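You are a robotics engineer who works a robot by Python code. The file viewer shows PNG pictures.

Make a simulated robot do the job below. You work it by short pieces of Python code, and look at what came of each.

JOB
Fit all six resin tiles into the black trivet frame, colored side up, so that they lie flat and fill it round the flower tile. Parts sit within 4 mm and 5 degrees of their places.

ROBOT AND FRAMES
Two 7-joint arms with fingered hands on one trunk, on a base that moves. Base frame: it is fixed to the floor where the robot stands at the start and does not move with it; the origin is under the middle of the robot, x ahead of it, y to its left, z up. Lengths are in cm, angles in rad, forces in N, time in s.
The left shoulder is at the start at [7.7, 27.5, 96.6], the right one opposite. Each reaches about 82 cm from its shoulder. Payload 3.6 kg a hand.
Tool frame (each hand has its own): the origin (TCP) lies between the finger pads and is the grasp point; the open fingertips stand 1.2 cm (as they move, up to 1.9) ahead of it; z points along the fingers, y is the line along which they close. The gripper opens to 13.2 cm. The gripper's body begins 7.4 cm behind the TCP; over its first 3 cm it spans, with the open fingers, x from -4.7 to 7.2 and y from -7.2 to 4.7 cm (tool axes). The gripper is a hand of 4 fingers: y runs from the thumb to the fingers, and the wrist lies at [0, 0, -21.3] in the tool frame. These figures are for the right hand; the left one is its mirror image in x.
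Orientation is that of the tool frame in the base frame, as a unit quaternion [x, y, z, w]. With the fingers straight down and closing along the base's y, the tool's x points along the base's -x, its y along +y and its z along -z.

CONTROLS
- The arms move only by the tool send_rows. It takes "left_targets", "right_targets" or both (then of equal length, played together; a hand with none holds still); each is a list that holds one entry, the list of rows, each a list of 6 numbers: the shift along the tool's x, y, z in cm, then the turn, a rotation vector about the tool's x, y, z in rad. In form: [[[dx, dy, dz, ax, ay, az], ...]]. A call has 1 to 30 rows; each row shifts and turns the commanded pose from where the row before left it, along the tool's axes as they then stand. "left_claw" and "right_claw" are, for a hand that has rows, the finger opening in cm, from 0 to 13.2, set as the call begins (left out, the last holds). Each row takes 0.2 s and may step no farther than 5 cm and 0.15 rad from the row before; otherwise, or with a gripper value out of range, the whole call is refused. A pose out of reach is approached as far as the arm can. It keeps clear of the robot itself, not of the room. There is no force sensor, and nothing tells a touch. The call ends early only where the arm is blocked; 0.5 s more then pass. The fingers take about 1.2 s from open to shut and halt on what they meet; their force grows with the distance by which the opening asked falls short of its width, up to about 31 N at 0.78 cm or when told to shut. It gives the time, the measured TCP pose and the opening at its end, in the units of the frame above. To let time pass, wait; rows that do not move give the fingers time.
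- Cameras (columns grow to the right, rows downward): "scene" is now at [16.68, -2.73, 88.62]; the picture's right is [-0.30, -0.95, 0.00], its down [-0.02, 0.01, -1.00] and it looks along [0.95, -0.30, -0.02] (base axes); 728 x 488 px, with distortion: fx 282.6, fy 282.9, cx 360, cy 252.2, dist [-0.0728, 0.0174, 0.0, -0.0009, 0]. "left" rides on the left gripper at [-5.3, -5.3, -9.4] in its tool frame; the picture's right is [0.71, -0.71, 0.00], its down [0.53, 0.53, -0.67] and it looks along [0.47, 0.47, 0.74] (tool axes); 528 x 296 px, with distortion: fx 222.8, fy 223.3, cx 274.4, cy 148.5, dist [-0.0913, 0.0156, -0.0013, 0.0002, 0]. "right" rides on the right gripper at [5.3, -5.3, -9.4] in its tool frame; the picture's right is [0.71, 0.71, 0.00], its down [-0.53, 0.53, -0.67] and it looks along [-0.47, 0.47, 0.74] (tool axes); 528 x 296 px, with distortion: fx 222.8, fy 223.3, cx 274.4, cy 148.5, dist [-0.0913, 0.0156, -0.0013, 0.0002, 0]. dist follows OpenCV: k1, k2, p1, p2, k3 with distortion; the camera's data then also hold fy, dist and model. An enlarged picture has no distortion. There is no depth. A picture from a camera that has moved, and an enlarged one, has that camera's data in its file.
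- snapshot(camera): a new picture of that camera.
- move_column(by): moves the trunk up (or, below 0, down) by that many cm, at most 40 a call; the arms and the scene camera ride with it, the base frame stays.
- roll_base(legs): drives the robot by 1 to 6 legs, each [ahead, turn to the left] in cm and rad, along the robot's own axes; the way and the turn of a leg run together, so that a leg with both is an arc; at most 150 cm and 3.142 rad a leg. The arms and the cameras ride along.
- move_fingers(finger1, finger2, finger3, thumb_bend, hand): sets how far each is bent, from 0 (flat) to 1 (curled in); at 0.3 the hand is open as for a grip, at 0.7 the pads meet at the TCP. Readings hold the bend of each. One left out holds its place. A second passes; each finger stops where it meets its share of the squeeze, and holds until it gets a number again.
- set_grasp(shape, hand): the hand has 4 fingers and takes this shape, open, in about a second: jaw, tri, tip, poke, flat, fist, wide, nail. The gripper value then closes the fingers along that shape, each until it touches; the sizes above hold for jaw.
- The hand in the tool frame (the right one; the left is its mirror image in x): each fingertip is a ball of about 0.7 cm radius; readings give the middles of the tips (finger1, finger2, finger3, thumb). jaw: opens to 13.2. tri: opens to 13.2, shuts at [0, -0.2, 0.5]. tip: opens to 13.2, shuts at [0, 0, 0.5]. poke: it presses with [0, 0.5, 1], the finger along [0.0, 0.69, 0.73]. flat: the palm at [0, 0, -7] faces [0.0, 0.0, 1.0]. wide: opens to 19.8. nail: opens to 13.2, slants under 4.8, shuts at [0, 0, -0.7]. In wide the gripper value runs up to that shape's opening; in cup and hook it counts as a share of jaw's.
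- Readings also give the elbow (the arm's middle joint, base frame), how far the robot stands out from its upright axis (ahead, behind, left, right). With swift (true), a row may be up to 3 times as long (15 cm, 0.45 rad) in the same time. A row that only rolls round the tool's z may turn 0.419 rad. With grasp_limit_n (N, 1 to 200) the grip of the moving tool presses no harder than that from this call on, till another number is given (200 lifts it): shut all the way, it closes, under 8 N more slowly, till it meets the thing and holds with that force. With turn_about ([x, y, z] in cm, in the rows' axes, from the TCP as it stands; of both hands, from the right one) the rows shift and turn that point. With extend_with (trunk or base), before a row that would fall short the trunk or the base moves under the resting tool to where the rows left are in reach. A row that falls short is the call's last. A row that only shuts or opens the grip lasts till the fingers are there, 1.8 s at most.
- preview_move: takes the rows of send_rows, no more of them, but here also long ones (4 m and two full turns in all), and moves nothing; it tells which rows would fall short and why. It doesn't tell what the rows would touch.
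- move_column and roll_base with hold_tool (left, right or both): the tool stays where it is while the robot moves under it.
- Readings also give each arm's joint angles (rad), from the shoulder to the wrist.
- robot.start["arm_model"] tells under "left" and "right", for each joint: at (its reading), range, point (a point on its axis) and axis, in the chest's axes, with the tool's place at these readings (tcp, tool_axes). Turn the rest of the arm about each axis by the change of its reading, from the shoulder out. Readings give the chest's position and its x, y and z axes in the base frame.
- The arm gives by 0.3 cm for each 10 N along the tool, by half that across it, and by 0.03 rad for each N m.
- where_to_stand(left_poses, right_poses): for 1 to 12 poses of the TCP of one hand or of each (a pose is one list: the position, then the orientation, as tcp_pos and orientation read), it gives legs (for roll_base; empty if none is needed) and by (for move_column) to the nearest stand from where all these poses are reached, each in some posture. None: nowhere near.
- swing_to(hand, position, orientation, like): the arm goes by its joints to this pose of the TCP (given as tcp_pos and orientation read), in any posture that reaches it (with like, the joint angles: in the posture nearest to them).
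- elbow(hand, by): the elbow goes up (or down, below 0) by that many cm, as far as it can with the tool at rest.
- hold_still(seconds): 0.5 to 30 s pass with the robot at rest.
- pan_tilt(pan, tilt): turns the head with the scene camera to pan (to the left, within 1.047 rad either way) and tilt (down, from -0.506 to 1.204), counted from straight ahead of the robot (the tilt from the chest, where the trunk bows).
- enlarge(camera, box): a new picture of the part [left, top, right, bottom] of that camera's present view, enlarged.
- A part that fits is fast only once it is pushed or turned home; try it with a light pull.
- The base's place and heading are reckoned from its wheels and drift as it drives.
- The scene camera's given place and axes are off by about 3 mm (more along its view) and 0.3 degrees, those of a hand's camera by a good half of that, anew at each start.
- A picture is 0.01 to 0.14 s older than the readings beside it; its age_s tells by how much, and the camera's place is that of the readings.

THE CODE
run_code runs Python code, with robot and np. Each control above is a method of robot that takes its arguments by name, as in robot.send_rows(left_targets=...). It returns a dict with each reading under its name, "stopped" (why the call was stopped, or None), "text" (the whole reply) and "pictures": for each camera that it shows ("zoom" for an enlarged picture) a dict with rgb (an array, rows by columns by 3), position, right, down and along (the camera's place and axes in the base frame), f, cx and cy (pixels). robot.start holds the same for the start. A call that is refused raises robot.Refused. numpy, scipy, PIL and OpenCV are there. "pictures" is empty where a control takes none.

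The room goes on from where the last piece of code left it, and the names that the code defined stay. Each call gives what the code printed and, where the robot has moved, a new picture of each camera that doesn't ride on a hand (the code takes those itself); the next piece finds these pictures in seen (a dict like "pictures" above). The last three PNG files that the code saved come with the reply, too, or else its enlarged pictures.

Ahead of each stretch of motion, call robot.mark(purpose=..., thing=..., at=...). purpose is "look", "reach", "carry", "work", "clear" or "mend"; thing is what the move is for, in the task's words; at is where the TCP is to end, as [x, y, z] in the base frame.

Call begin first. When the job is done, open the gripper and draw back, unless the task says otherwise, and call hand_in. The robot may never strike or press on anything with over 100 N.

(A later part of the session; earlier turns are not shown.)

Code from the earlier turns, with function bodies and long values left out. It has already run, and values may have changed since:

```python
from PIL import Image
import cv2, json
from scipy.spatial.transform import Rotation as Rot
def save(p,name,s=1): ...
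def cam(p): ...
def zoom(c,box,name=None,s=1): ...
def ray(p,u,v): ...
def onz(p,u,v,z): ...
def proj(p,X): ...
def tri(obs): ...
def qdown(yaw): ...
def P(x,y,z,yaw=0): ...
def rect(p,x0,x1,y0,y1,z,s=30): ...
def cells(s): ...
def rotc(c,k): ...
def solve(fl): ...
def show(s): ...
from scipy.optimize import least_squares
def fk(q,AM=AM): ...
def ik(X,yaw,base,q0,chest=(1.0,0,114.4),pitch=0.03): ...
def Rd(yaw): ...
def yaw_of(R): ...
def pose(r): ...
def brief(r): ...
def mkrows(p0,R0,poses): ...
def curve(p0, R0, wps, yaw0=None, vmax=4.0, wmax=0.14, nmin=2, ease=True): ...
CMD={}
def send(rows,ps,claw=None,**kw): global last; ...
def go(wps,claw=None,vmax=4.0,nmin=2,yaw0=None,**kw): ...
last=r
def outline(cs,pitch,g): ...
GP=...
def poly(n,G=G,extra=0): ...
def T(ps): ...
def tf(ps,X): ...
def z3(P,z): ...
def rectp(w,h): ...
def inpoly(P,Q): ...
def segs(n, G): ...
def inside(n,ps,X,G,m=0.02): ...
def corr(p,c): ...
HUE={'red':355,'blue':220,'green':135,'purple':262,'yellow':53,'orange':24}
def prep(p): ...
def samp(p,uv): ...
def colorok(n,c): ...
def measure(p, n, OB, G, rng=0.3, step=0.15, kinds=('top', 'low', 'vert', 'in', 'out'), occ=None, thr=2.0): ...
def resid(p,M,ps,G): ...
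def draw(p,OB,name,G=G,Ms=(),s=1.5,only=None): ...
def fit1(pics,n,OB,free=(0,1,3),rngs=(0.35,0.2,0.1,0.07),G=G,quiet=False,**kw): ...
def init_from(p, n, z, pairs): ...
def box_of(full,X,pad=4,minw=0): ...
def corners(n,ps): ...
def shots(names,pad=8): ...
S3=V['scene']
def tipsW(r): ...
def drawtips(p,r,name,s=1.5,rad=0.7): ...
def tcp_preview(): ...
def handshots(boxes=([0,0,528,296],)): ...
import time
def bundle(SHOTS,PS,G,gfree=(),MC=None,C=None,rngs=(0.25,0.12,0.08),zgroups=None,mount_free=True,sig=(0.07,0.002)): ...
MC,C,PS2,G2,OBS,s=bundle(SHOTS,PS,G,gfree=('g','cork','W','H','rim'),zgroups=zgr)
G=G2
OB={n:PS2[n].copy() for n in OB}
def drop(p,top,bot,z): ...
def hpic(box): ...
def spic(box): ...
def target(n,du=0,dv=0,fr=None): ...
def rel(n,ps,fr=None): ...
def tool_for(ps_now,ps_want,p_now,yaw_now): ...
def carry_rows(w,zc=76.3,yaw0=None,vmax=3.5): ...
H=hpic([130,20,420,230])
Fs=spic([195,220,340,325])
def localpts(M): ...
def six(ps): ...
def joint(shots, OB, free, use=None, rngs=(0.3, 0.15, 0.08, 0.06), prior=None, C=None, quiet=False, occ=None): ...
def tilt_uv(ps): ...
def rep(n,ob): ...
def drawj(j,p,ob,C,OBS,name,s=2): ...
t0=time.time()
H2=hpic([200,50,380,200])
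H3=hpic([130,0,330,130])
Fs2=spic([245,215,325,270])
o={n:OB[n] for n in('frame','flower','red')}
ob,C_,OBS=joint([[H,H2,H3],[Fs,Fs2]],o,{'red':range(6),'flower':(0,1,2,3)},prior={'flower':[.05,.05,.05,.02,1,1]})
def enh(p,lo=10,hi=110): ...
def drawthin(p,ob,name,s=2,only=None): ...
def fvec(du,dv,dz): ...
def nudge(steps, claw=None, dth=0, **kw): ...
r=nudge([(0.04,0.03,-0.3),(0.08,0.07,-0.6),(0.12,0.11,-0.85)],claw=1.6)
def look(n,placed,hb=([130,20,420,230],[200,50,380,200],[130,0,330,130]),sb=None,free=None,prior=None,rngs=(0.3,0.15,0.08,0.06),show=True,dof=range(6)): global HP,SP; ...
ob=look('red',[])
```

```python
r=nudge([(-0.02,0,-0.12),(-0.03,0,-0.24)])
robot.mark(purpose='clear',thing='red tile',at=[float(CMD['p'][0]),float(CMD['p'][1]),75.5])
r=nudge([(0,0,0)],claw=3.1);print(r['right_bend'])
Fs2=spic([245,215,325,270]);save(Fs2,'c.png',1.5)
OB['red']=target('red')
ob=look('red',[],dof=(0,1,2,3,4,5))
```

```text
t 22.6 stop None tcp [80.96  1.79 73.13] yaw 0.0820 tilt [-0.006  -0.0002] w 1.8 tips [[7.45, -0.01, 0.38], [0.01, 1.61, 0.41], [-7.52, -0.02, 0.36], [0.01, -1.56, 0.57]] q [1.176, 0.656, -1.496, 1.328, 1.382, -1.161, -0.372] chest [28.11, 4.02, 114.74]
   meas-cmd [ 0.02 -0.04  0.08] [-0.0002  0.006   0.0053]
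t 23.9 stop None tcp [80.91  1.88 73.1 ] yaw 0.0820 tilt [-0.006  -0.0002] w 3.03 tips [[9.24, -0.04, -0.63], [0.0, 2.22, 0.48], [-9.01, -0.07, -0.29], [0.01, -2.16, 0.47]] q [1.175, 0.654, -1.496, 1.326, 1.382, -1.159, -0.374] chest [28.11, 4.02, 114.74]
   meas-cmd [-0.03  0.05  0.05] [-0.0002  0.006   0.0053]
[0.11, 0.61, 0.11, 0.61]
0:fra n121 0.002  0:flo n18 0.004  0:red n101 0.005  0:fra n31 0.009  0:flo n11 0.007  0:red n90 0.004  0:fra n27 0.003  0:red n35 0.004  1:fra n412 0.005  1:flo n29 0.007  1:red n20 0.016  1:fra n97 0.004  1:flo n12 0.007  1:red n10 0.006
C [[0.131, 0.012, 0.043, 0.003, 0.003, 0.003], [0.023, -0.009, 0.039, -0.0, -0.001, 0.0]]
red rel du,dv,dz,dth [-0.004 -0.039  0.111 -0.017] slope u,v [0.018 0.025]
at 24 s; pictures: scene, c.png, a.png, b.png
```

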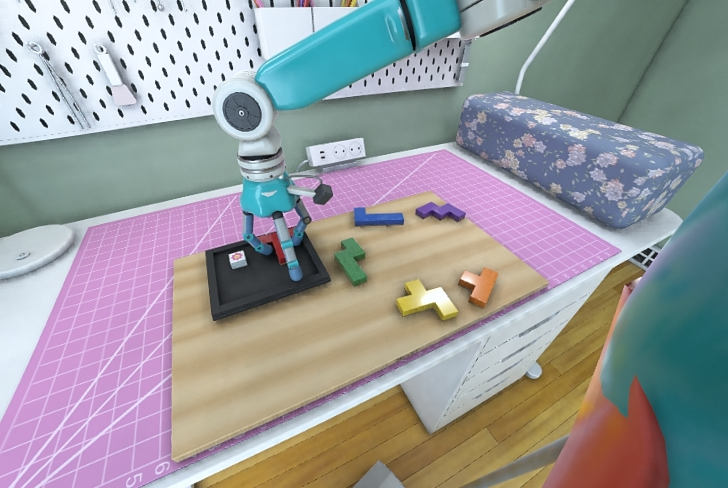

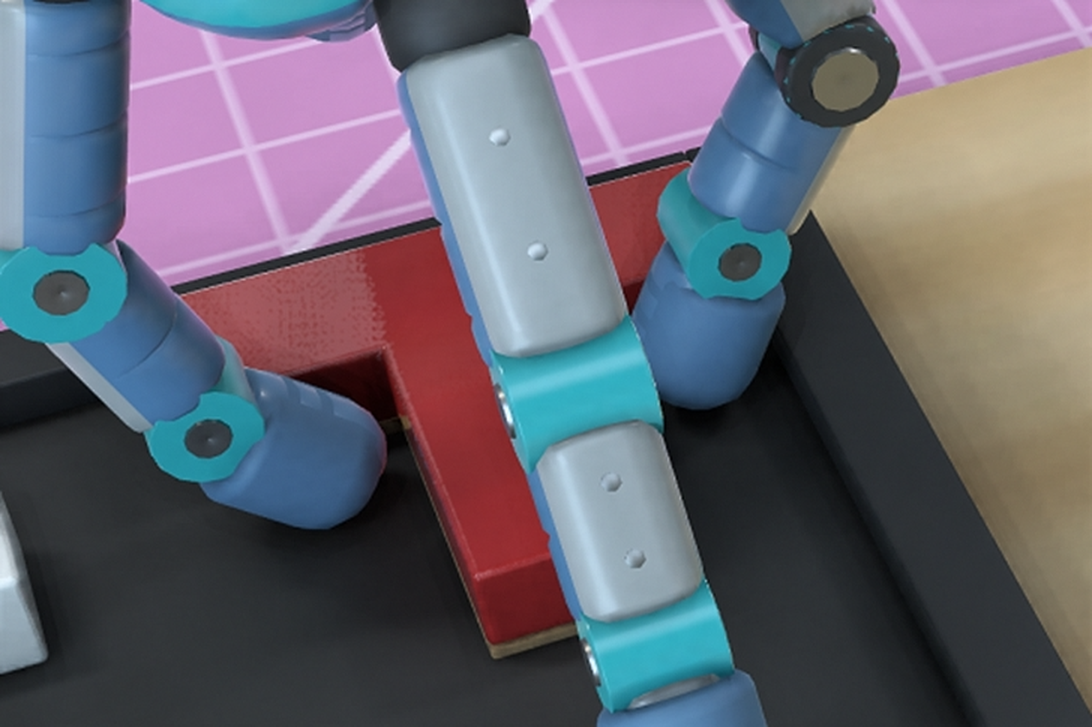

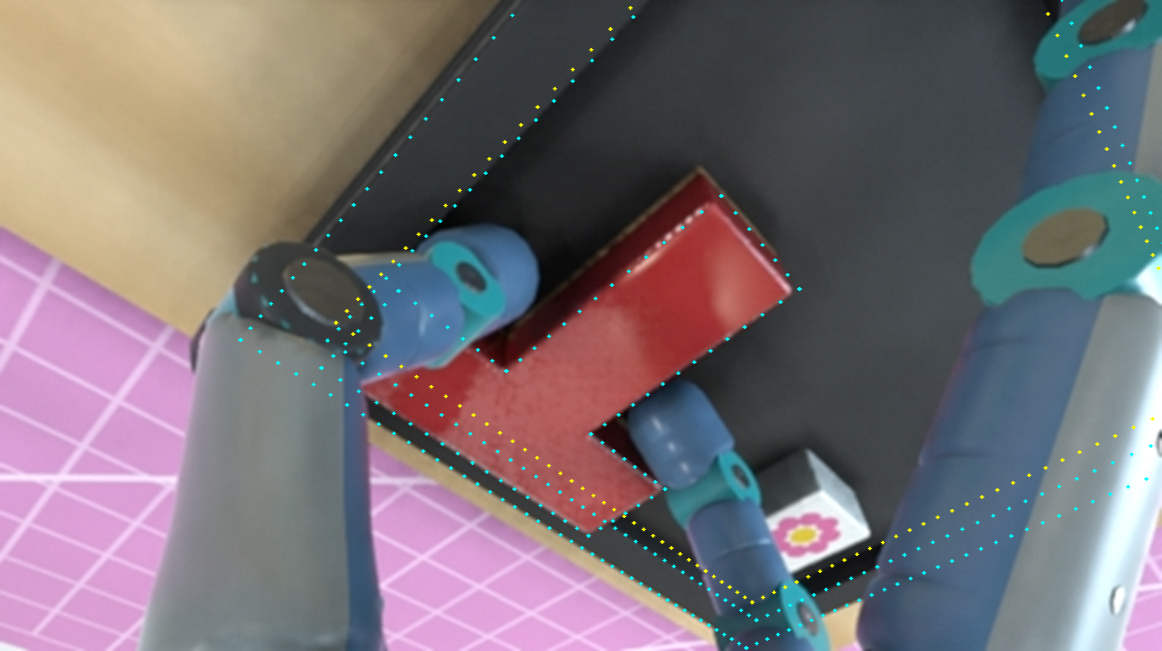

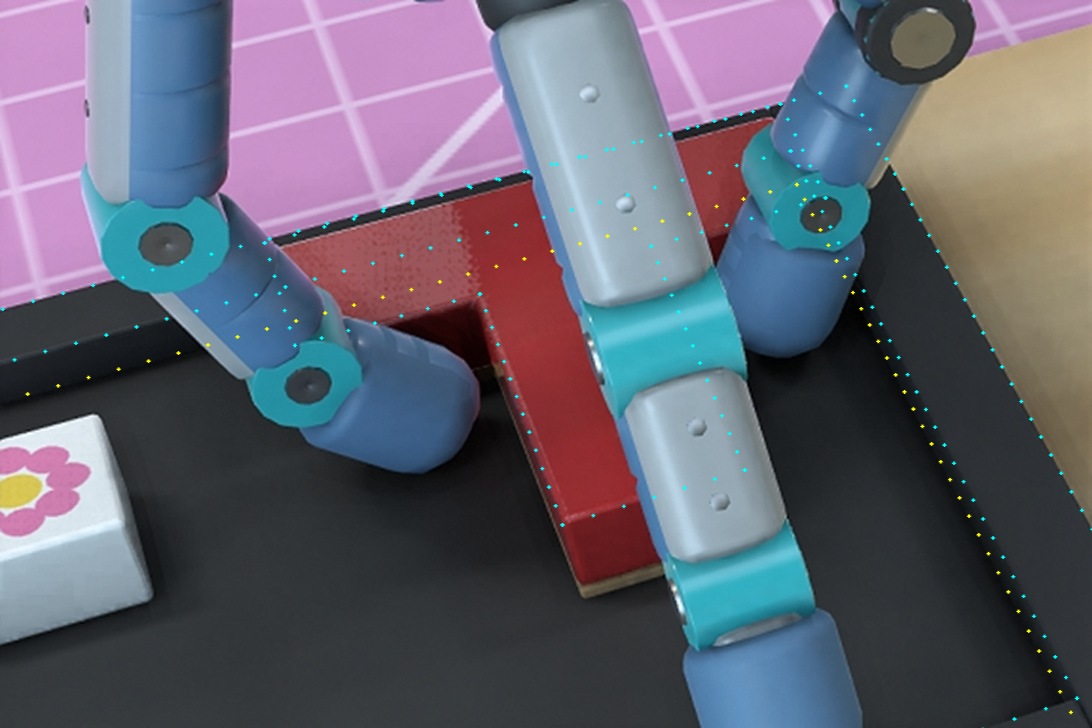

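```python
def colorok(n,c):
    sh=c.shape[:-1];hsv=cv2.cvtColor((c.reshape(1,-1,3)/255).astype(np.float32),cv2.COLOR_RGB2HSV)[0]
    if n=='frame': o=(hsv[:,2]<0.5)&(hsv[:,1]<0.3)
    elif n=='flower': o=(hsv[:,2]>0.42)&(hsv[:,1]<0.24)
    else:
        dh=np.abs((hsv[:,0]-HUE[n]+180)%360-180)
        o=(dh<{'yellow':9,'orange':10,'blue':10,'green':28}.get(n,20))&(hsv[:,1]>{'yellow':0.4,'orange':0.5,'blue':0.55,'green':0.2}.get(n,0.3))&(hsv[:,2]>0.12)
    return o.reshape(sh)
def measure(p,n,OB,G,rng=0.3,step=0.15,kinds=('top','low','vert','in','out'),occ=None,thr=2.0):
    prep(p);ps=OB[n];SG=segs(n,G);I=[];Tt=[]
    for i,(a,b,kd) in enumerate(SG):
        if kd not in kinds: continue
        L=np.linalg.norm(b-a);m=0.22
        t=np.arange(m,L-m+1e-6,step*(1.7 if n=='frame' else 0.8))/L;I+= [i]*len(t);Tt+=list(t)
    I=np.array(I);Tt=np.array(Tt);A=tf(ps,[s[0] for s in SG]);B=tf(ps,[s[1] for s in SG])
    X=A[I]+(B[I]-A[I])*Tt[:,None];o=np.array(p['position']);d=o-X;D=np.linalg.norm(d,axis=1);d/=D[:,None]
    uv=proj(p,X);sc=p['f']/((X-o)@np.array(p['along']));h,w=p['rgb'].shape[:2]
    ok=(sc>0)&(uv[:,0]>8)&(uv[:,0]<w-9)&(uv[:,1]>8)&(uv[:,1]<h-9)
    if not ok.any(): return None
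    I,Tt,X,d,uv,sc=[a[ok] for a in (I,Tt,X,d,uv,sc)]
    ok=np.ones(len(X),bool);ss=np.r_[np.arange(0.05,1,0.07),np.arange(1,5,0.2)]
    XX=(X[:,None]+d[:,None]*ss[None,:,None]).reshape(-1,3)
    for m_,pm in OB.items():
        if np.linalg.norm(np.array(pm[:2])-ps[:2])<22: ok&=~inside(m_,pm,XX,G,0.004 if m_==n else -0.03).reshape(len(X),-1).any(1)
    e=(B[I]-A[I]);e/=np.linalg.norm(e,axis=1)[:,None];tg=proj(p,X+0.01*e)-uv;fs=np.linalg.norm(tg,axis=1);tg/=fs[:,None];nr=np.c_[-tg[:,1],tg[:,0]]
    ok&=(fs/0.01/sc>0.3)
    R,_=T(ps);up=R[:,2];kd=np.array([SG[i][2] for i in I]);on=np.cross(e,up);on[(kd=='in')|(kd=='floor')]*=-1
    face=(on*d).sum(1)
    ind=np.where((kd=='low')[:,None],up[None],-on);sg=((proj(p,X+0.02*ind)-uv)*nr).sum(1);nr=nr*np.where(sg>0,-1,1)[:,None]  # nr points out of the body
    ok&=~((kd=='low')&(face<0.1));ok&=~((kd=='top')&(face>-0.01)&(face<0.2))
    if n=='frame': ok&=~((kd=='out')&(face>-0.12)&(face<0.35));ok&=~((kd=='in')&(face>0)&(face<0.15))
    if occ is not None: ok&=~occ(p,X)
    if not ok.any(): return None
    I,Tt,uv,nr,tg,sc,kd,face=[a[ok] for a in (I,Tt,uv,nr,tg,sc,kd,face)]
    Rg=np.ceil(max(2.0,rng*np.median(sc)));K=6;s=np.arange(-Rg-K/2,Rg+K/2+0.01,0.5)
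    Cc=sum(samp(p,uv[:,None]+nr[:,None]*s[None,:,None]+tg[:,None]*q) for q in (-2,-1,0,1,2))/5
    C2=np.sqrt(Cc)*22 if n=='frame' else Cc
    g=np.zeros(Cc.shape[:2]);g[:,1:-1]=np.linalg.norm(C2[:,2:]-C2[:,:-2],axis=2)
    co=colorok(n,Cc);ci=co[:,:-2*K];cu=co[:,2*K:];gm=g[:,K:-K];s2=s[K:-K]
    pk=(gm>=g[:,K-1:-K-1])&(gm>=g[:,K+1:-K+1])&(gm>thr)
    near=((kd=='top')&(face>0))[:,None];vert=(kd=='vert')[:,None]
    if n=='frame':
        lum=Cc.sum(2);li,lo_=lum[:,:-2*K],lum[:,2*K:]
        val=ci&np.where((kd=='in')[:,None],cu&(li>lo_),np.where((face>0)[:,None],cu,~cu))
    else: val=np.where(near,ci&cu,np.where(vert,ci^cu,ci&~cu))
    sc_=np.sqrt(gm)*pk*val*np.exp(-0.5*(s2/Rg)**2);j=np.argmax(sc_,1);ar=np.arange(len(j));good=sc_[ar,j]>0
    g0,g1,g2=g[ar,j+K-1],g[ar,j+K],g[ar,j+K+1]
    off=s2[j]+0.5*np.clip(0.5*(g0-g2)/(g0-2*g1+g2-1e-9),-1,1);m=uv+nr*off[:,None]
    wt=np.where(near[:,0],0.3,1.0)
    return dict(n=n,I=I[good],t=Tt[good],nr=nr[good],m=m[good],w=wt[good],sc=sc[good],kd=kd[good])
def joint(shots,OB,free,use=None,rngs=(0.3,0.15,0.08,0.06),prior=None,C=None,quiet=False,occ=None):
    OB={n:six(np.array(v,float)) for n,v in OB.items()};use=use or list(OB);C=C or [np.zeros(6) for _ in shots]
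    P0={n:OB[n].copy() for n in free};prior=prior or {}
    def unpack(x):
        c=[x[6*j:6*j+6] for j in range(len(shots))];i=6*len(shots);ob=dict(OB)
        for n,d in free.items():
            q=OB[n].copy();q[list(d)]=x[i:i+len(d)];i+=len(d);ob[n]=q
        return c,ob
    for it,rg in enumerate(rngs):
        OBS=[]
        for j,pics in enumerate(shots):
            for p in pics:
                pc=corr(prep(p),C[j])
                for n in use:
                    M=measure(pc,n,OB,G,rg,step=0.2,occ=occ)
                    if M is not None and len(M['I'])>3: M['L']=localpts(M);OBS.append((j,p,n,M))
        def E(x):
            c,ob=unpack(x);TT={n:T(ob[n]) for n in use};PC={};out=[]
            for j,p,n,M in OBS:
                if id(p) not in PC: PC[id(p)]=corr(p,c[j])
                out.append(((proj(PC[id(p)],M['L']@TT[n][0].T+TT[n][1])-M['m'])*M['nr']).sum(1)/M['sc'])
            return out
        def PR(x):
            c,ob=unpack(x)
            return np.concatenate([np.r_[a[:3]/0.1,a[3:]/0.003] for a in c]+[((ob[n]-P0[n])/np.array(prior.get(n,[1,1,1,.2,.2,.2])))[list(d)] for n,d in free.items()])
        x=np.concatenate(C+[OB[n][list(d)] for n,d in free.items()]);w0=np.concatenate([M['w'] for *_,M in OBS])
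        e0=np.concatenate(E(x));p0=PR(x);J=np.zeros((len(e0),len(x)));Jp=np.zeros((len(p0),len(x)))
        for i in range(len(x)):
            xx=x.copy();xx[i]+=1e-5;J[:,i]=(np.concatenate(E(xx))-e0)/1e-5;Jp[:,i]=(PR(xx)-p0)/1e-5
        dx=np.zeros(len(x))
        for fs in np.geomspace(rg,max(0.02,rg/4),12):
            e=e0+J@dx;W=w0**2/(1+(e/fs)**2)**(1 if it<2 else 1.5)/0.04**2
            Hs=J.T@(J*W[:,None])+Jp.T@Jp;dx=-np.linalg.solve(Hs,J.T@(W*e0)+Jp.T@p0)
        x=x+dx;C,OB=unpack(x)
    if not quiet:
        print('  '.join('%d:%s n%d %.3f/%.3f'%(j,n[:3],len(e),np.median(np.abs(e)),np.percentile(np.abs(e),80)) for (j,p,n,M),e in zip(OBS,E(x))))
        print('C',np.round(C,3).tolist(),'sd',np.sqrt(np.diag(np.linalg.inv(Hs)))[6*len(shots):][:6].round(3))
    return OB,C,OBS
t0=time.time();ob=look('red',[]);print(time.time()-t0)
```

```text
0:fra n66 0.005/0.012  0:flo n46 0.028/0.041  0:red n157 0.009/0.017  0:fra n29 0.005/0.008  0:flo n22 0.010/0.059  0:red n168 0.006/0.030  0:fra n16 0.004/0.006  0:red n73 0.007/0.033  1:fra n228 0.005/0.012  1:flo n66 0.034/0.052  1:red n48 0.006/0.010  1:fra n63 0.006/0.015  1:flo n34 0.028/0.054  1:red n55 0.023/0.029
C [[0.145, -0.078, 0.09, -0.002, 0.002, 0.001], [0.007, 0.015, 0.03, 0.0, -0.001, 0.0]] sd [0.017 0.011 0.017 0.003 0.003 0.003]
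red rel du,dv,dz,dth [-0.059  0.098 -0.037 -0.004] slope u,v [-0.001  0.01 ]
4.721084117889404
at 24 s; pictures: a.png, b.png
```

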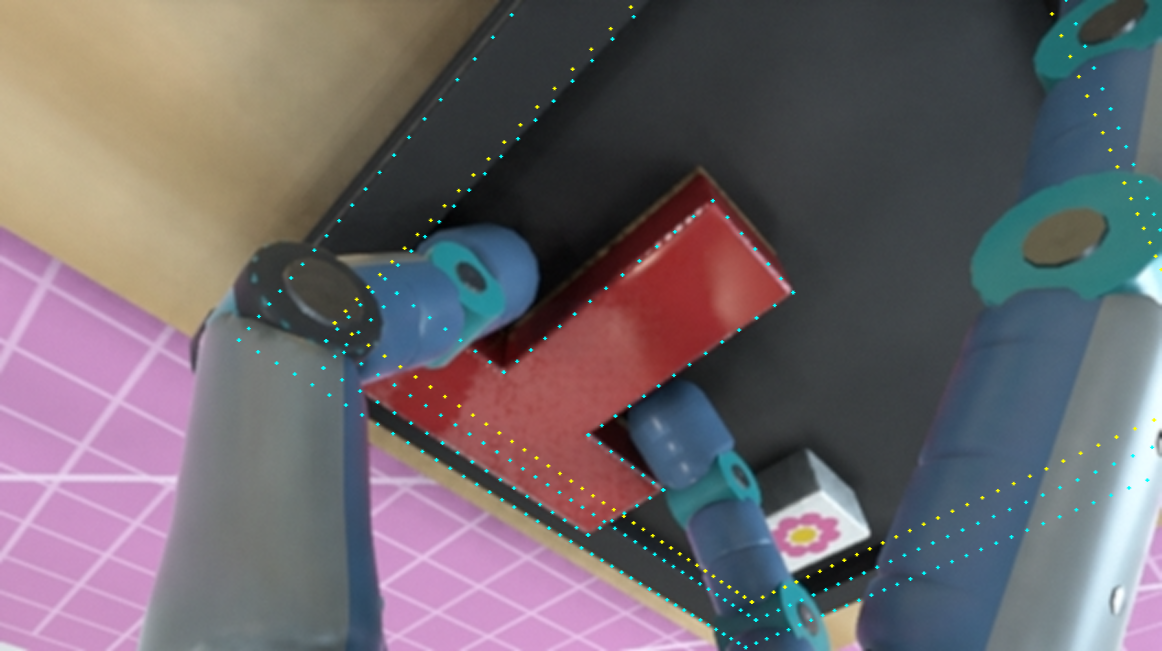

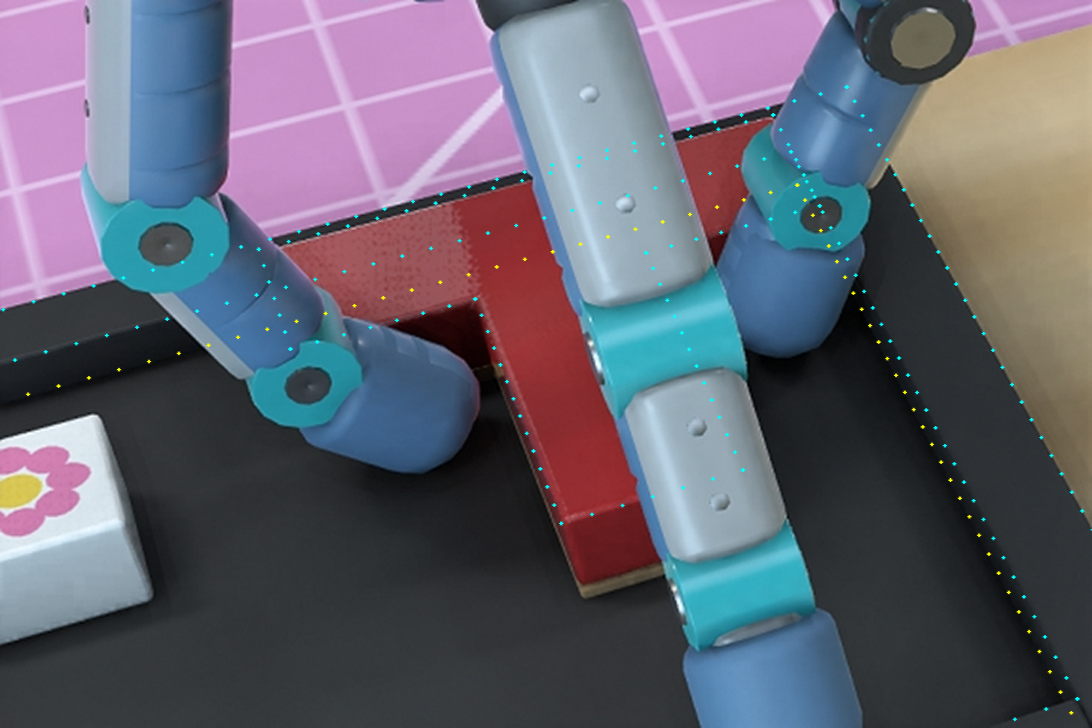

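```python
OB['red']=ob['red'][:4].copy();OB['red'][2]=73.08
GPold=dict(GP)
def regp(n,gp):
    d=(np.array(gp)-GP[n])*2.4;OB[n]=np.r_[tf(OB[n],[d[0],d[1],0])[0],OB[n][3]];GP[n]=gp
regp('blue',(5,1.07))
def reach_rows(w,zc=76.0,yaw0=None,vmax=3.8,lift=(0.7,1.7)):
    p0=CMD['p'].copy();y0=yaw_of(CMD['R']) if yaw0 is None else yaw0
    a=[(p0+[0,0,dz],CMD['R']) for dz in lift]
    p1=a[-1][0];w=np.array(w);d=w[:2]-p1[:2];D=np.linalg.norm(d);dy=w[3]-y0
    f1=min(0.25,3/D);f2=1-min(0.2,2.5/D)
    rows,ps=curve(p1,CMD['R'],[(*(p1[:2]+f1*d),zc,y0+f1*dy),(*(p1[:2]+f2*d),zc,y0+f2*dy),tuple(w)],yaw0=y0,vmax=vmax)
    ps=a+ps;return mkrows(p0,CMD['R'],ps),ps
b=OB['blue'];w=[b[0],b[1],73.7,b[3]]
rows,ps=reach_rows(w);print(len(rows),robot.preview_move(right_targets=[rows])['text'])
robot.mark(purpose='reach',thing='blue tile',at=[float(b[0]),float(b[1]),72.15])
r=send(rows,ps,claw=3.9)
Sf=spic([195,220,340,325]);Sf2=spic([245,215,325,270]);Sf3=spic([215,240,265,280]);Sb=spic([335,190,425,245])
OB['flower']=target('flower')
ob,C_,OBS=joint([[Sf,Sf2,Sf3,Sb]],{n:OB[n] for n in('frame','flower','red','blue')},{'red':(0,1,3),'flower':(0,1,3),'blue':(0,1,3)})
rep('red',ob);rep('flower',ob);print(ob['blue']-six(OB['blue']))
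drawthin(corr(Sf,C_[0]),ob,'b.png',1.5)
H=hpic([130,20,420,230]);H2=hpic([200,50,380,200])
q,Ms=fit1([H,H2],'blue',OB,rngs=(0.3,0.2,0.1),free=(0,1,2,3));drawthin(H,{'blue':q},'a.png',2)
```

```text
17 every row is in reach
right fingertips at the last pose, as now bent (base frame): [[86.7, -7.3, 74.3], [85.9, -16.7, 73.2], [81.0, -24.6, 74.1], [81.8, -15.3, 73.2]]
t 27.8 stop None tcp [ 83.86 -16.1   73.63] yaw -1.8890 tilt [-0.0012  0.0016] w 3.78 tips [[9.61, 0.0, -0.89], [0.07, 2.54, 0.4], [-9.19, 0.04, -0.48], [0.07, -2.6, 0.52]] q [0.965, 1.068, -1.351, 1.492, 1.384, -1.115, 1.307] chest [28.14, 4.03, 114.96]
   meas-cmd [ 0.07 -0.03 -0.07] [0.0016 0.0012 0.005 ]
0:fra n251 0.005/0.009  0:flo n66 0.010/0.015  0:red n174 0.013/0.025  0:fra n73 0.004/0.009  0:flo n9 0.010/0.025  0:red n173 0.013/0.023  0:fra n38 0.025/0.027  0:flo n64 0.007/0.025  0:red n27 0.027/0.039  0:blu n168 0.005/0.013
C [[0.034, 0.002, 0.043, -0.0, -0.001, 0.001]] sd [0.009 0.006 0.002 0.012 0.007 0.005]
red rel du,dv,dz,dth [-0.046  0.045 -0.011  0.002] slope u,v [-0.  0.]
flower rel du,dv,dz,dth [ 0.003 -0.04  -0.    -0.005] slope u,v [-0.  0.]
[-0.04146326  0.04357184  0.         -0.00083798  0.          0.        ]
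blue [ 84.059 -16.678  71.783  -1.889] n 180 mad 0.007
at 28 s; pictures: scene, b.png, a.png
```

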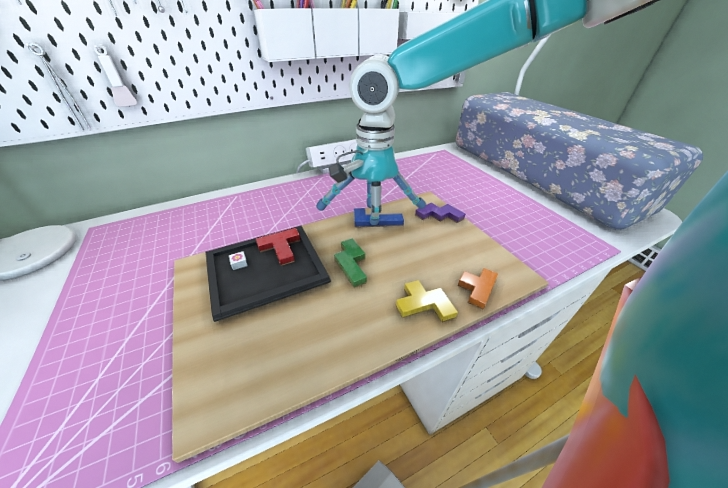

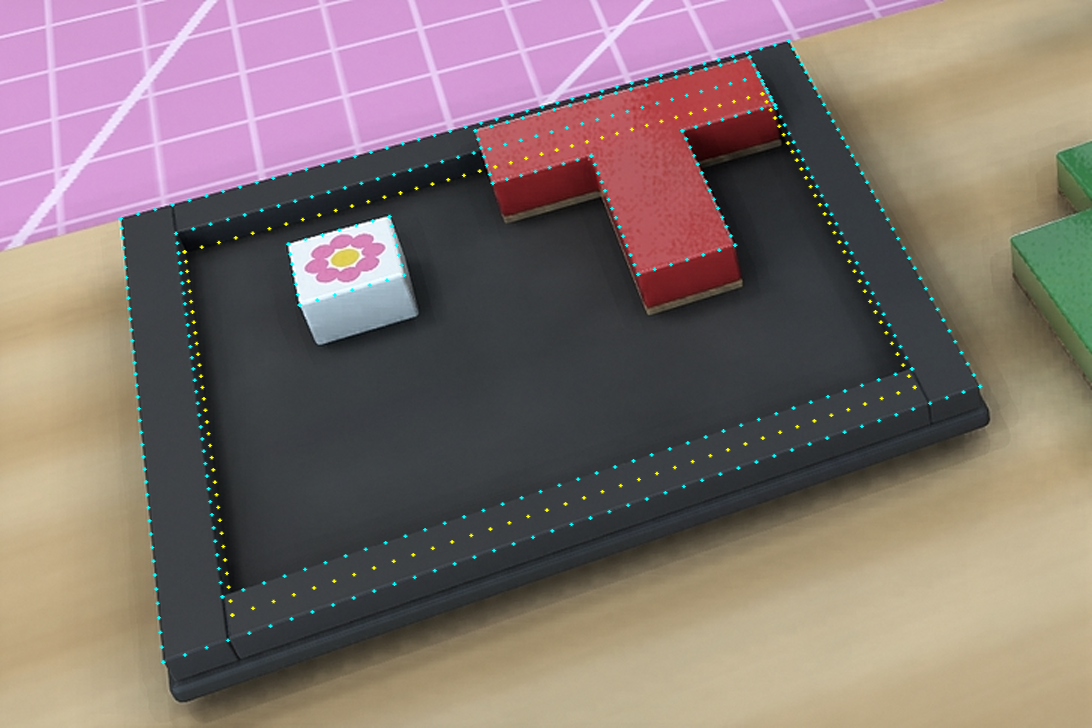

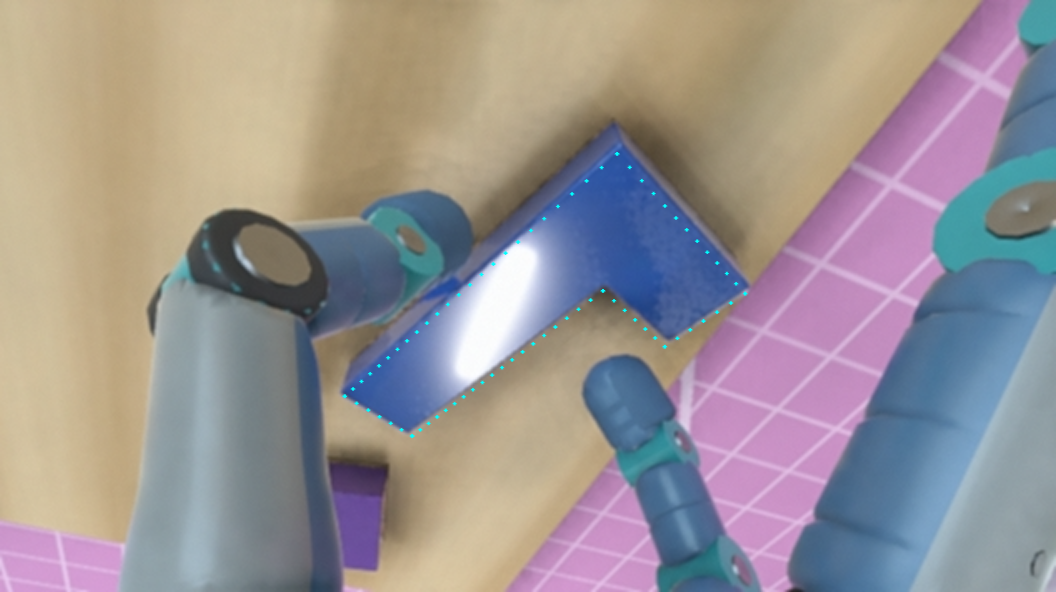

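```python
for i in range(3):
    Sb=spic([335,190,435,255]);H=hpic([130,20,420,230])
    q,Ms=fit1([H],'blue',{**OB,'blue':q},rngs=(0.6,0.3,0.2,0.1),free=(0,1,2,3));print(H['position'].round(2),H['age_s'])
    time.sleep(1)
drawthin(H,{'blue':q},'a.png',2);drawthin(Sb,OB,'b.png',1.5)
```

```text
blue [ 84.353 -16.775  71.777  -1.892] n 99 mad 0.003
[80.47 -9.39 83.15] 0.122
blue [ 84.353 -16.775  71.777  -1.893] n 94 mad 0.003
[80.47 -9.39 83.15] 0.122
blue [ 84.353 -16.775  71.778  -1.892] n 96 mad 0.003
[80.47 -9.39 83.15] 0.122
at 28 s; pictures: a.png, b.png
```

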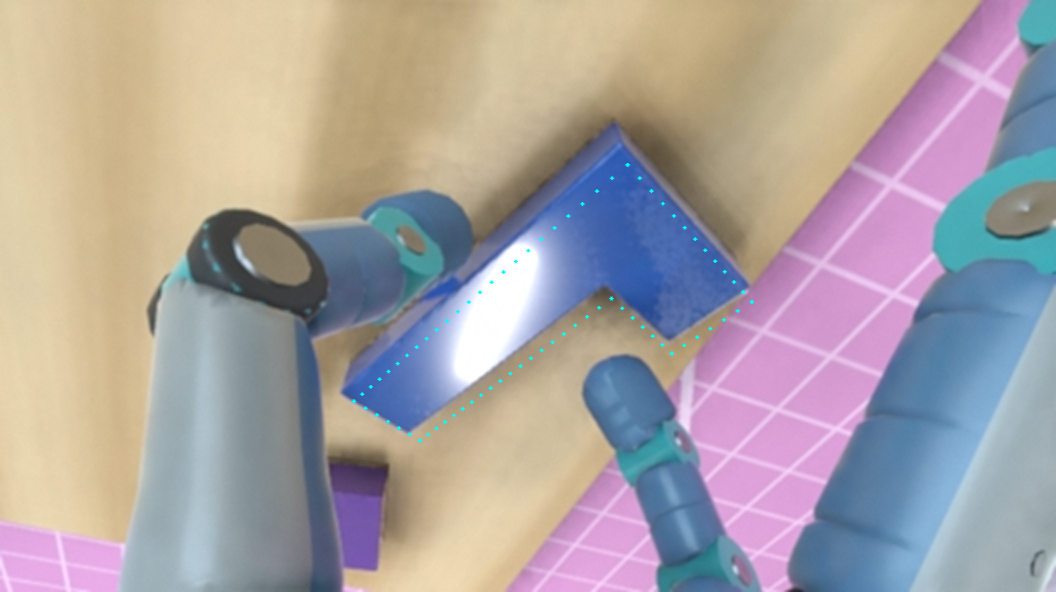

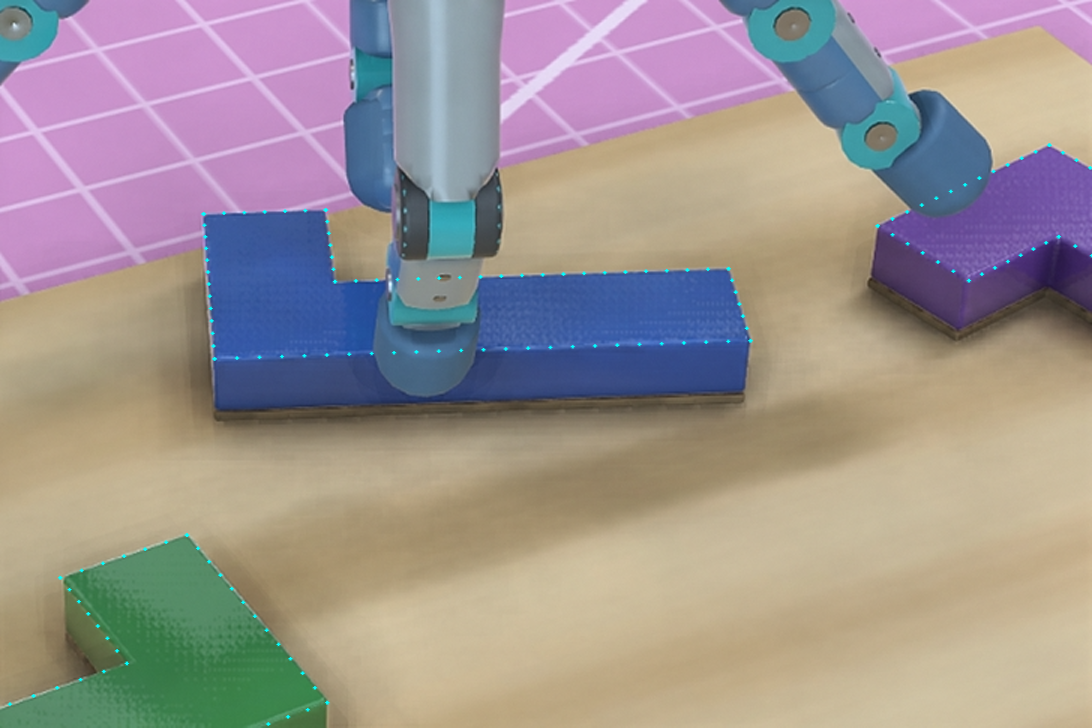

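```python
def hsvat(p,pts,s):
    for u,v in pts:
        c=p['rgb'][int(v/s)-1:int(v/s)+2,int(u/s)-1:int(u/s)+2].reshape(-1,3).mean(0)
        print((u,v),c.round(0),cv2.cvtColor((c[None,None]/255).astype(np.float32),cv2.COLOR_RGB2HSV)[0,0].round(2))
hsvat(H,[(620,220),(540,310),(400,400),(560,185),(390,340),(690,280),(620,390),(445,215),(350,270),(900,400),(230,450)],2)
hsvat(Sb,[(600,310),(600,370),(270,250),(425,365),(370,150),(940,170)],1.5)
def colorok(n,c):
    sh=c.shape[:-1];hsv=cv2.cvtColor((c.reshape(1,-1,3)/255).astype(np.float32),cv2.COLOR_RGB2HSV)[0]
    if n=='frame': o=(hsv[:,2]<0.5)&(hsv[:,1]<0.3)
    elif n=='flower': o=(hsv[:,2]>0.42)&(hsv[:,1]<0.24)
    else:
        a,b,sm={'red':(335,375,0.25),'blue':(217.5,245,0.25),'green':(95,160,0.18),'purple':(246,285,0.2),'yellow':(46,66,0.36),'orange':(10,33,0.45)}[n]
        o=(((hsv[:,0]-a)%360)<(b-a))&(hsv[:,1]>sm)&(hsv[:,2]>0.14)
        if n=='blue': o&=(c.reshape(-1,3)[:,2]-c.reshape(-1,3)[:,0])>22
    return o.reshape(sh)
def showmask(p,n,name,s=2):
    m=colorok(n,p['sm']);im=p['rgb'].copy();im[~m]//=3;Image.fromarray(cv2.resize(im,None,fx=s,fy=s)).save(name)
showmask(H,'blue','b.png');showmask(Sb,'blue','c.png',1.2)
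q,Ms=fit1([H],'blue',OB,rngs=(0.3,0.2,0.1),free=(0,1,2,3),G=G);drawthin(H,{'blue':q},'a.png',2);print(q-OB['blue'])
```

```text
(620, 220) [ 56.  92. 166.] [220.61   0.66   0.65]
(540, 310) [169. 181. 220.] [226.15   0.23   0.86]
(400, 400) [ 78. 110. 179.] [220.66   0.56   0.7 ]
(560, 185) [ 93. 100. 137.] [229.77   0.32   0.54]
(390, 340) [126. 131. 170.] [232.69   0.26   0.67]
(690, 280) [ 79. 107. 169.] [221.03   0.53   0.66]
(620, 390) [ 87. 127. 166.] [209.37   0.47   0.65]
(445, 215) [ 73. 103. 131.] [209.71   0.44   0.52]
(350, 270) [ 77.  97. 123.] [213.51   0.38   0.48]
(900, 400) [ 88. 125. 160.] [209.44   0.45   0.63]
(230, 450) [146. 159. 163.] [1.957e+02 1.000e-01 6.400e-01]
(600, 310) [ 58.  89. 158.] [221.45   0.63   0.62]
(600, 370) [ 56.  77. 135.] [224.41   0.59   0.53]
(270, 250) [ 58.  88. 155.] [221.36   0.62   0.61]
(425, 365) [ 72. 104. 134.] [208.86   0.46   0.53]
(370, 150) [ 73. 109. 147.] [210.81   0.51   0.58]
(940, 170) [ 74. 109. 145.] [210.09   0.49   0.57]
blue [ 83.916 -16.432  71.954  -1.891] n 234 mad 0.012
[ 0.12695668 -0.35878187  0.03911179  0.00309764]
at 28 s; pictures: b.png, c.png, a.png
```

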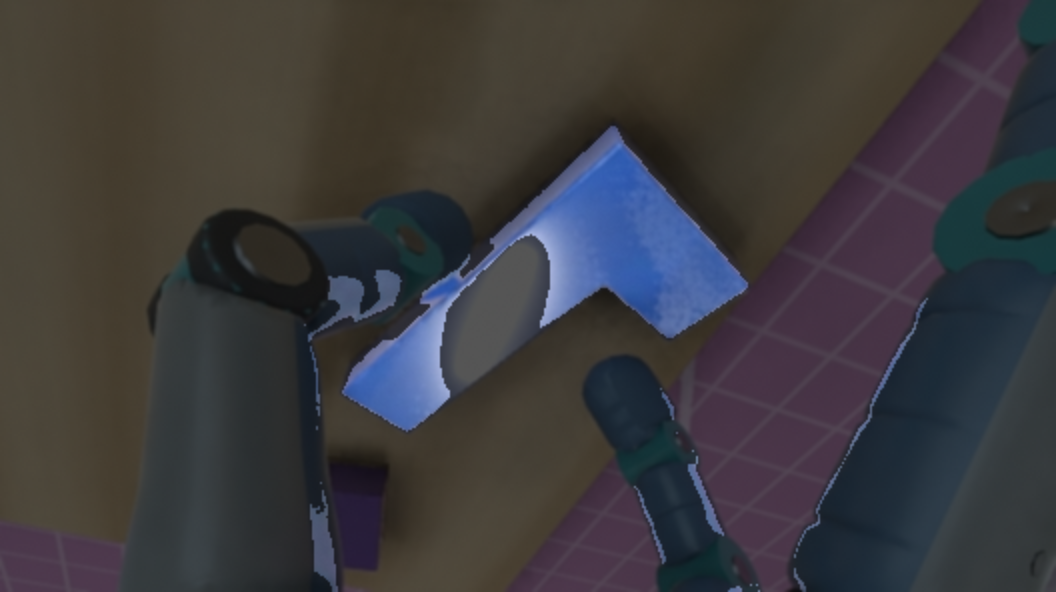

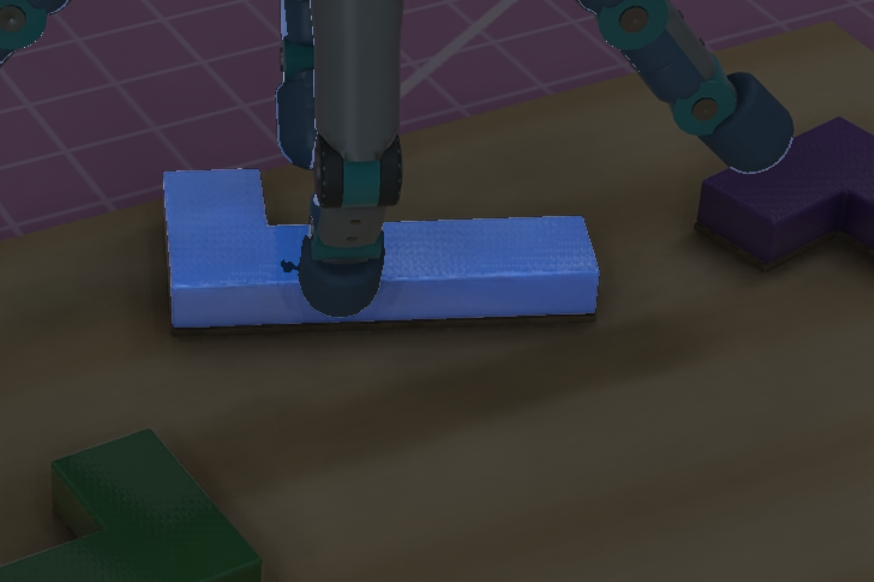

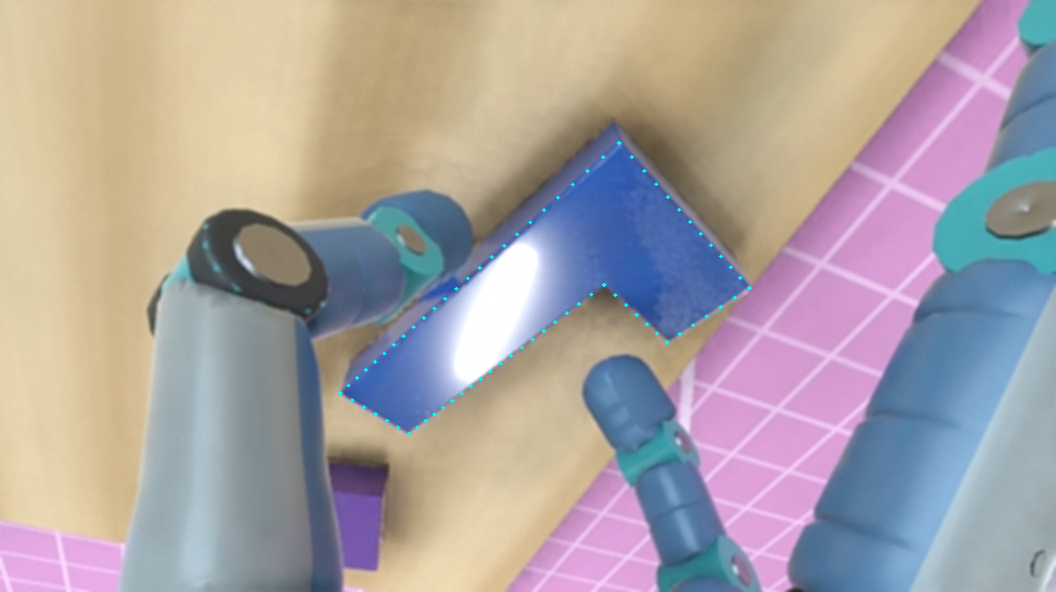

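```python
o={m:OB[m] for m in('frame','flower','red')}
obr,Cr,_=joint([HP,SP],o,{'red':(0,1,3),'flower':(0,1,3)});rep('red',obr);rep('flower',obr)
h0=corr(HP[0],Cr[0]);s1=corr(SP[1],Cr[1])
Rf,tfr=T(OB['frame'])
def loc(X): return ((np.array(X)-OB['red'][:3])@Rf).round(2)
for nm,a,b in [('f2 pin',(738,472),(307,386)),('th pin',(470,277),(822,214)),('th knuckle',(318,293),(922,40)),('f2 cap',(676,425),(412,405)),('th cap',(482,280),(783,295))]:
    X,e=tri([(h0,a[0]/2.2,a[1]/2.2),(s1,b[0]/1.5,b[1]/1.5)]);print(nm,loc(X),X.round(2),e)
save(HP[1],'a.png',2.5)
```

```text
0:fra n65 0.009/0.014  0:flo n45 0.007/0.021  0:red n153 0.012/0.034  0:fra n27 0.003/0.005  0:flo n25 0.013/0.035  0:red n170 0.009/0.036  0:fra n16 0.002/0.005  0:red n71 0.027/0.058  1:fra n228 0.005/0.012  1:flo n66 0.009/0.024  1:red n46 0.004/0.038  1:fra n63 0.006/0.014  1:flo n34 0.016/0.045  1:red n53 0.018/0.051
C [[0.134, -0.058, 0.095, -0.001, 0.003, 0.001], [0.008, 0.014, 0.032, 0.0, -0.001, 0.0]] sd [0.009 0.008 0.002 0.011 0.008 0.006]
red rel du,dv,dz,dth [-0.041  0.103 -0.011 -0.   ] slope u,v [-0.  0.]
flower rel du,dv,dz,dth [-0.005 -0.006 -0.    -0.008] slope u,v [-0.  0.]
f2 pin [-3.48 -0.81  0.74] [80.    5.61 73.82] [array([-0. ,  0.5]), array([0.9, 1. ])]
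th pin [ 3.23 -0.73  1.18] [80.53 -1.08 74.26] [array([-0. , -0.2]), array([-0.3, -0.2])]
th knuckle [ 4.91 -0.6   3.35] [80.78 -2.75 76.43] [array([-0.1, -0.3]), array([-0.4, -0.2])]
f2 cap [-2.36 -0.29 -0.29] [80.59  4.53 72.79] [array([ 0.1, -1.7]), array([-2.9, -2.8])]
th cap [ 2.61  0.02 -0.47] [81.24 -0.41 72.61] [array([-0.3, -2. ]), array([-3.4, -1.9])]
at 28 s; pictures: a.png
```

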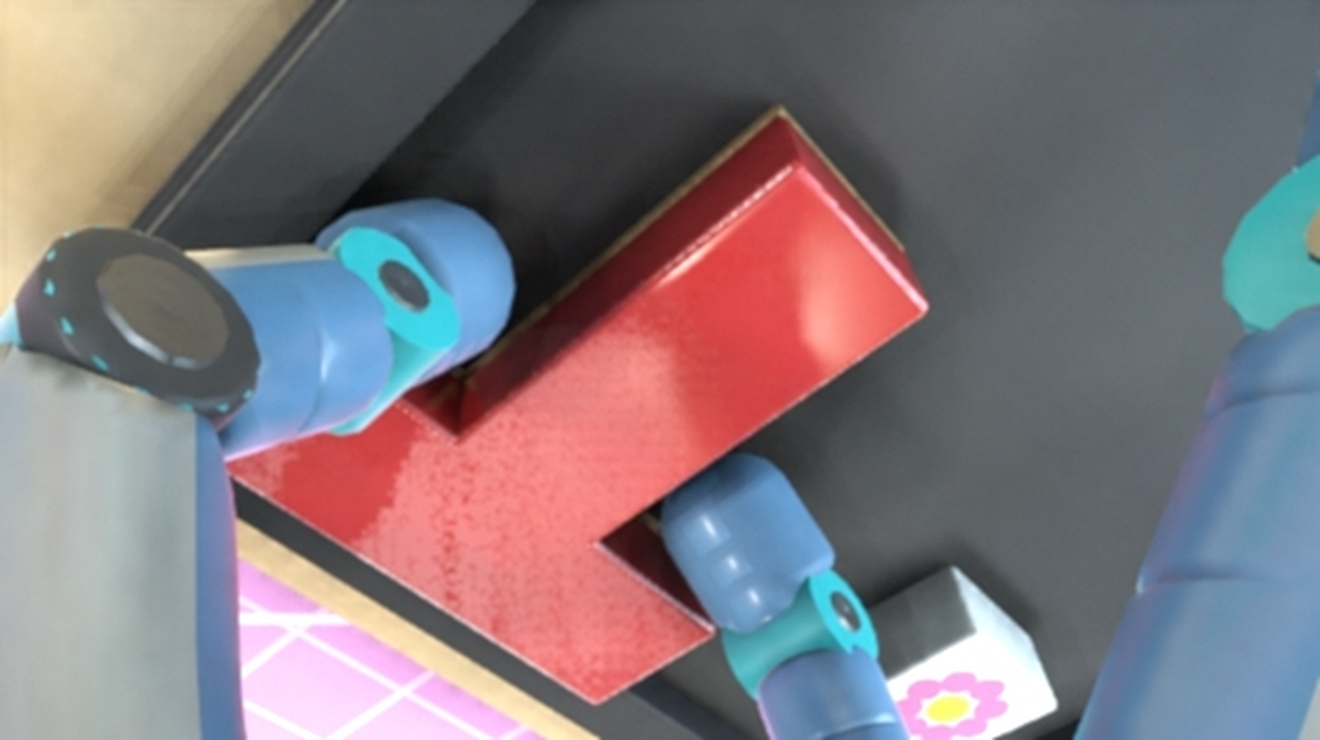

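```python
WS=np.array([0.03,-0.21,0])
OB['red']=np.r_[(obr['red'][:4]+ob['red'][:4])/2];OB['flower']=target('flower');OB['blue']=ob['blue'][:4].copy()
for n in OB: OB[n][:3]+=WS
MCr=MC['right']+np.array([-0.03,-0.149,-0.134,0,0,0]);MCs=MC['scene']+np.array([0.02,0.0,0.035,0,-0.001,0.0005])
def hpic(box): return corr(prep(zoom('right',box)),MCr)
def spic(box):
    p=corr(prep(zoom('scene',box)),MCs);p['position']=p['position']+WS;return p
b=OB['blue'];print(b)
def fingers(f2,th,sp=0.03):
    global last
    r=robot.move_fingers(finger1=sp,finger2=f2,finger3=sp,thumb_bend=th,hand='right');last=r;brief(r);print('   bend',r['right_bend']);return r
r=go([(b[0]+0.02,b[1]-0.02,73.1,b[3]),(b[0]+0.02,b[1]-0.02,72.13,b[3])],vmax=0.8)
r=fingers(0.7,0.7)
H=hpic([130,20,420,230]);H2=hpic([200,50,380,200]);Sb=spic([335,190,425,245])
ob,C_,OBS=joint([[H,H2],[Sb]],{n:OB[n] for n in('blue','purple')},{'blue':range(6)})
print(ob['blue'].round(3),tilt_uv(ob['blue']));drawthin(corr(H,C_[0]),ob,'a.png',2);drawthin(corr(Sb,C_[1]),ob,'b.png',1.5)
```

```text
[ 83.77726497 -16.23933966  71.91537483  -1.89486254]
t 28.7 stop None tcp [ 83.85 -16.14  72.12] yaw -1.8890 tilt [-0.0012  0.0016] w 3.78 tips [[9.61, 0.0, -0.89], [0.07, 2.54, 0.4], [-9.19, 0.04, -0.48], [0.07, -2.6, 0.52]] q [0.944, 1.042, -1.354, 1.45, 1.374, -1.093, 1.29] chest [28.15, 4.03, 114.96]
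   meas-cmd [ 0.05  0.12 -0.01] [0.0016 0.0012 0.0059]
t 30.0 stop None tcp [ 83.74 -16.05  72.43] yaw -1.8890 tilt [ 0.0028 -0.0004] w 8.39 tips [[9.81, -0.01, -1.18], [-0.02, 2.7, 1.2], [-9.19, 0.04, -0.48], [-0.06, -0.3, 0.36]] q [0.946, 1.044, -1.354, 1.459, 1.37, -1.094, 1.297] chest [28.09, 4.03, 114.96]
   bend [0.02, 0.55, 0.09, 0.73]
0:blu n15 0.021/0.040  0:blu n15 0.015/0.036  1:blu n41 0.018/0.031  1:pur n17 0.004/0.013
C [[-0.056, -0.05, 0.004, 0.001, -0.001, 0.0], [0.011, -0.01, 0.018, 0.0, 0.0, 0.001]] sd [0.094 0.048 0.103 0.01  0.033 0.047]
[ 8.4285e+01 -1.6402e+01  7.1548e+01 -1.9120e+00 -7.9000e-02 -3.9000e-02] [-0.06307296  0.06119516]
at 30 s; pictures: scene, a.png, b.png
```

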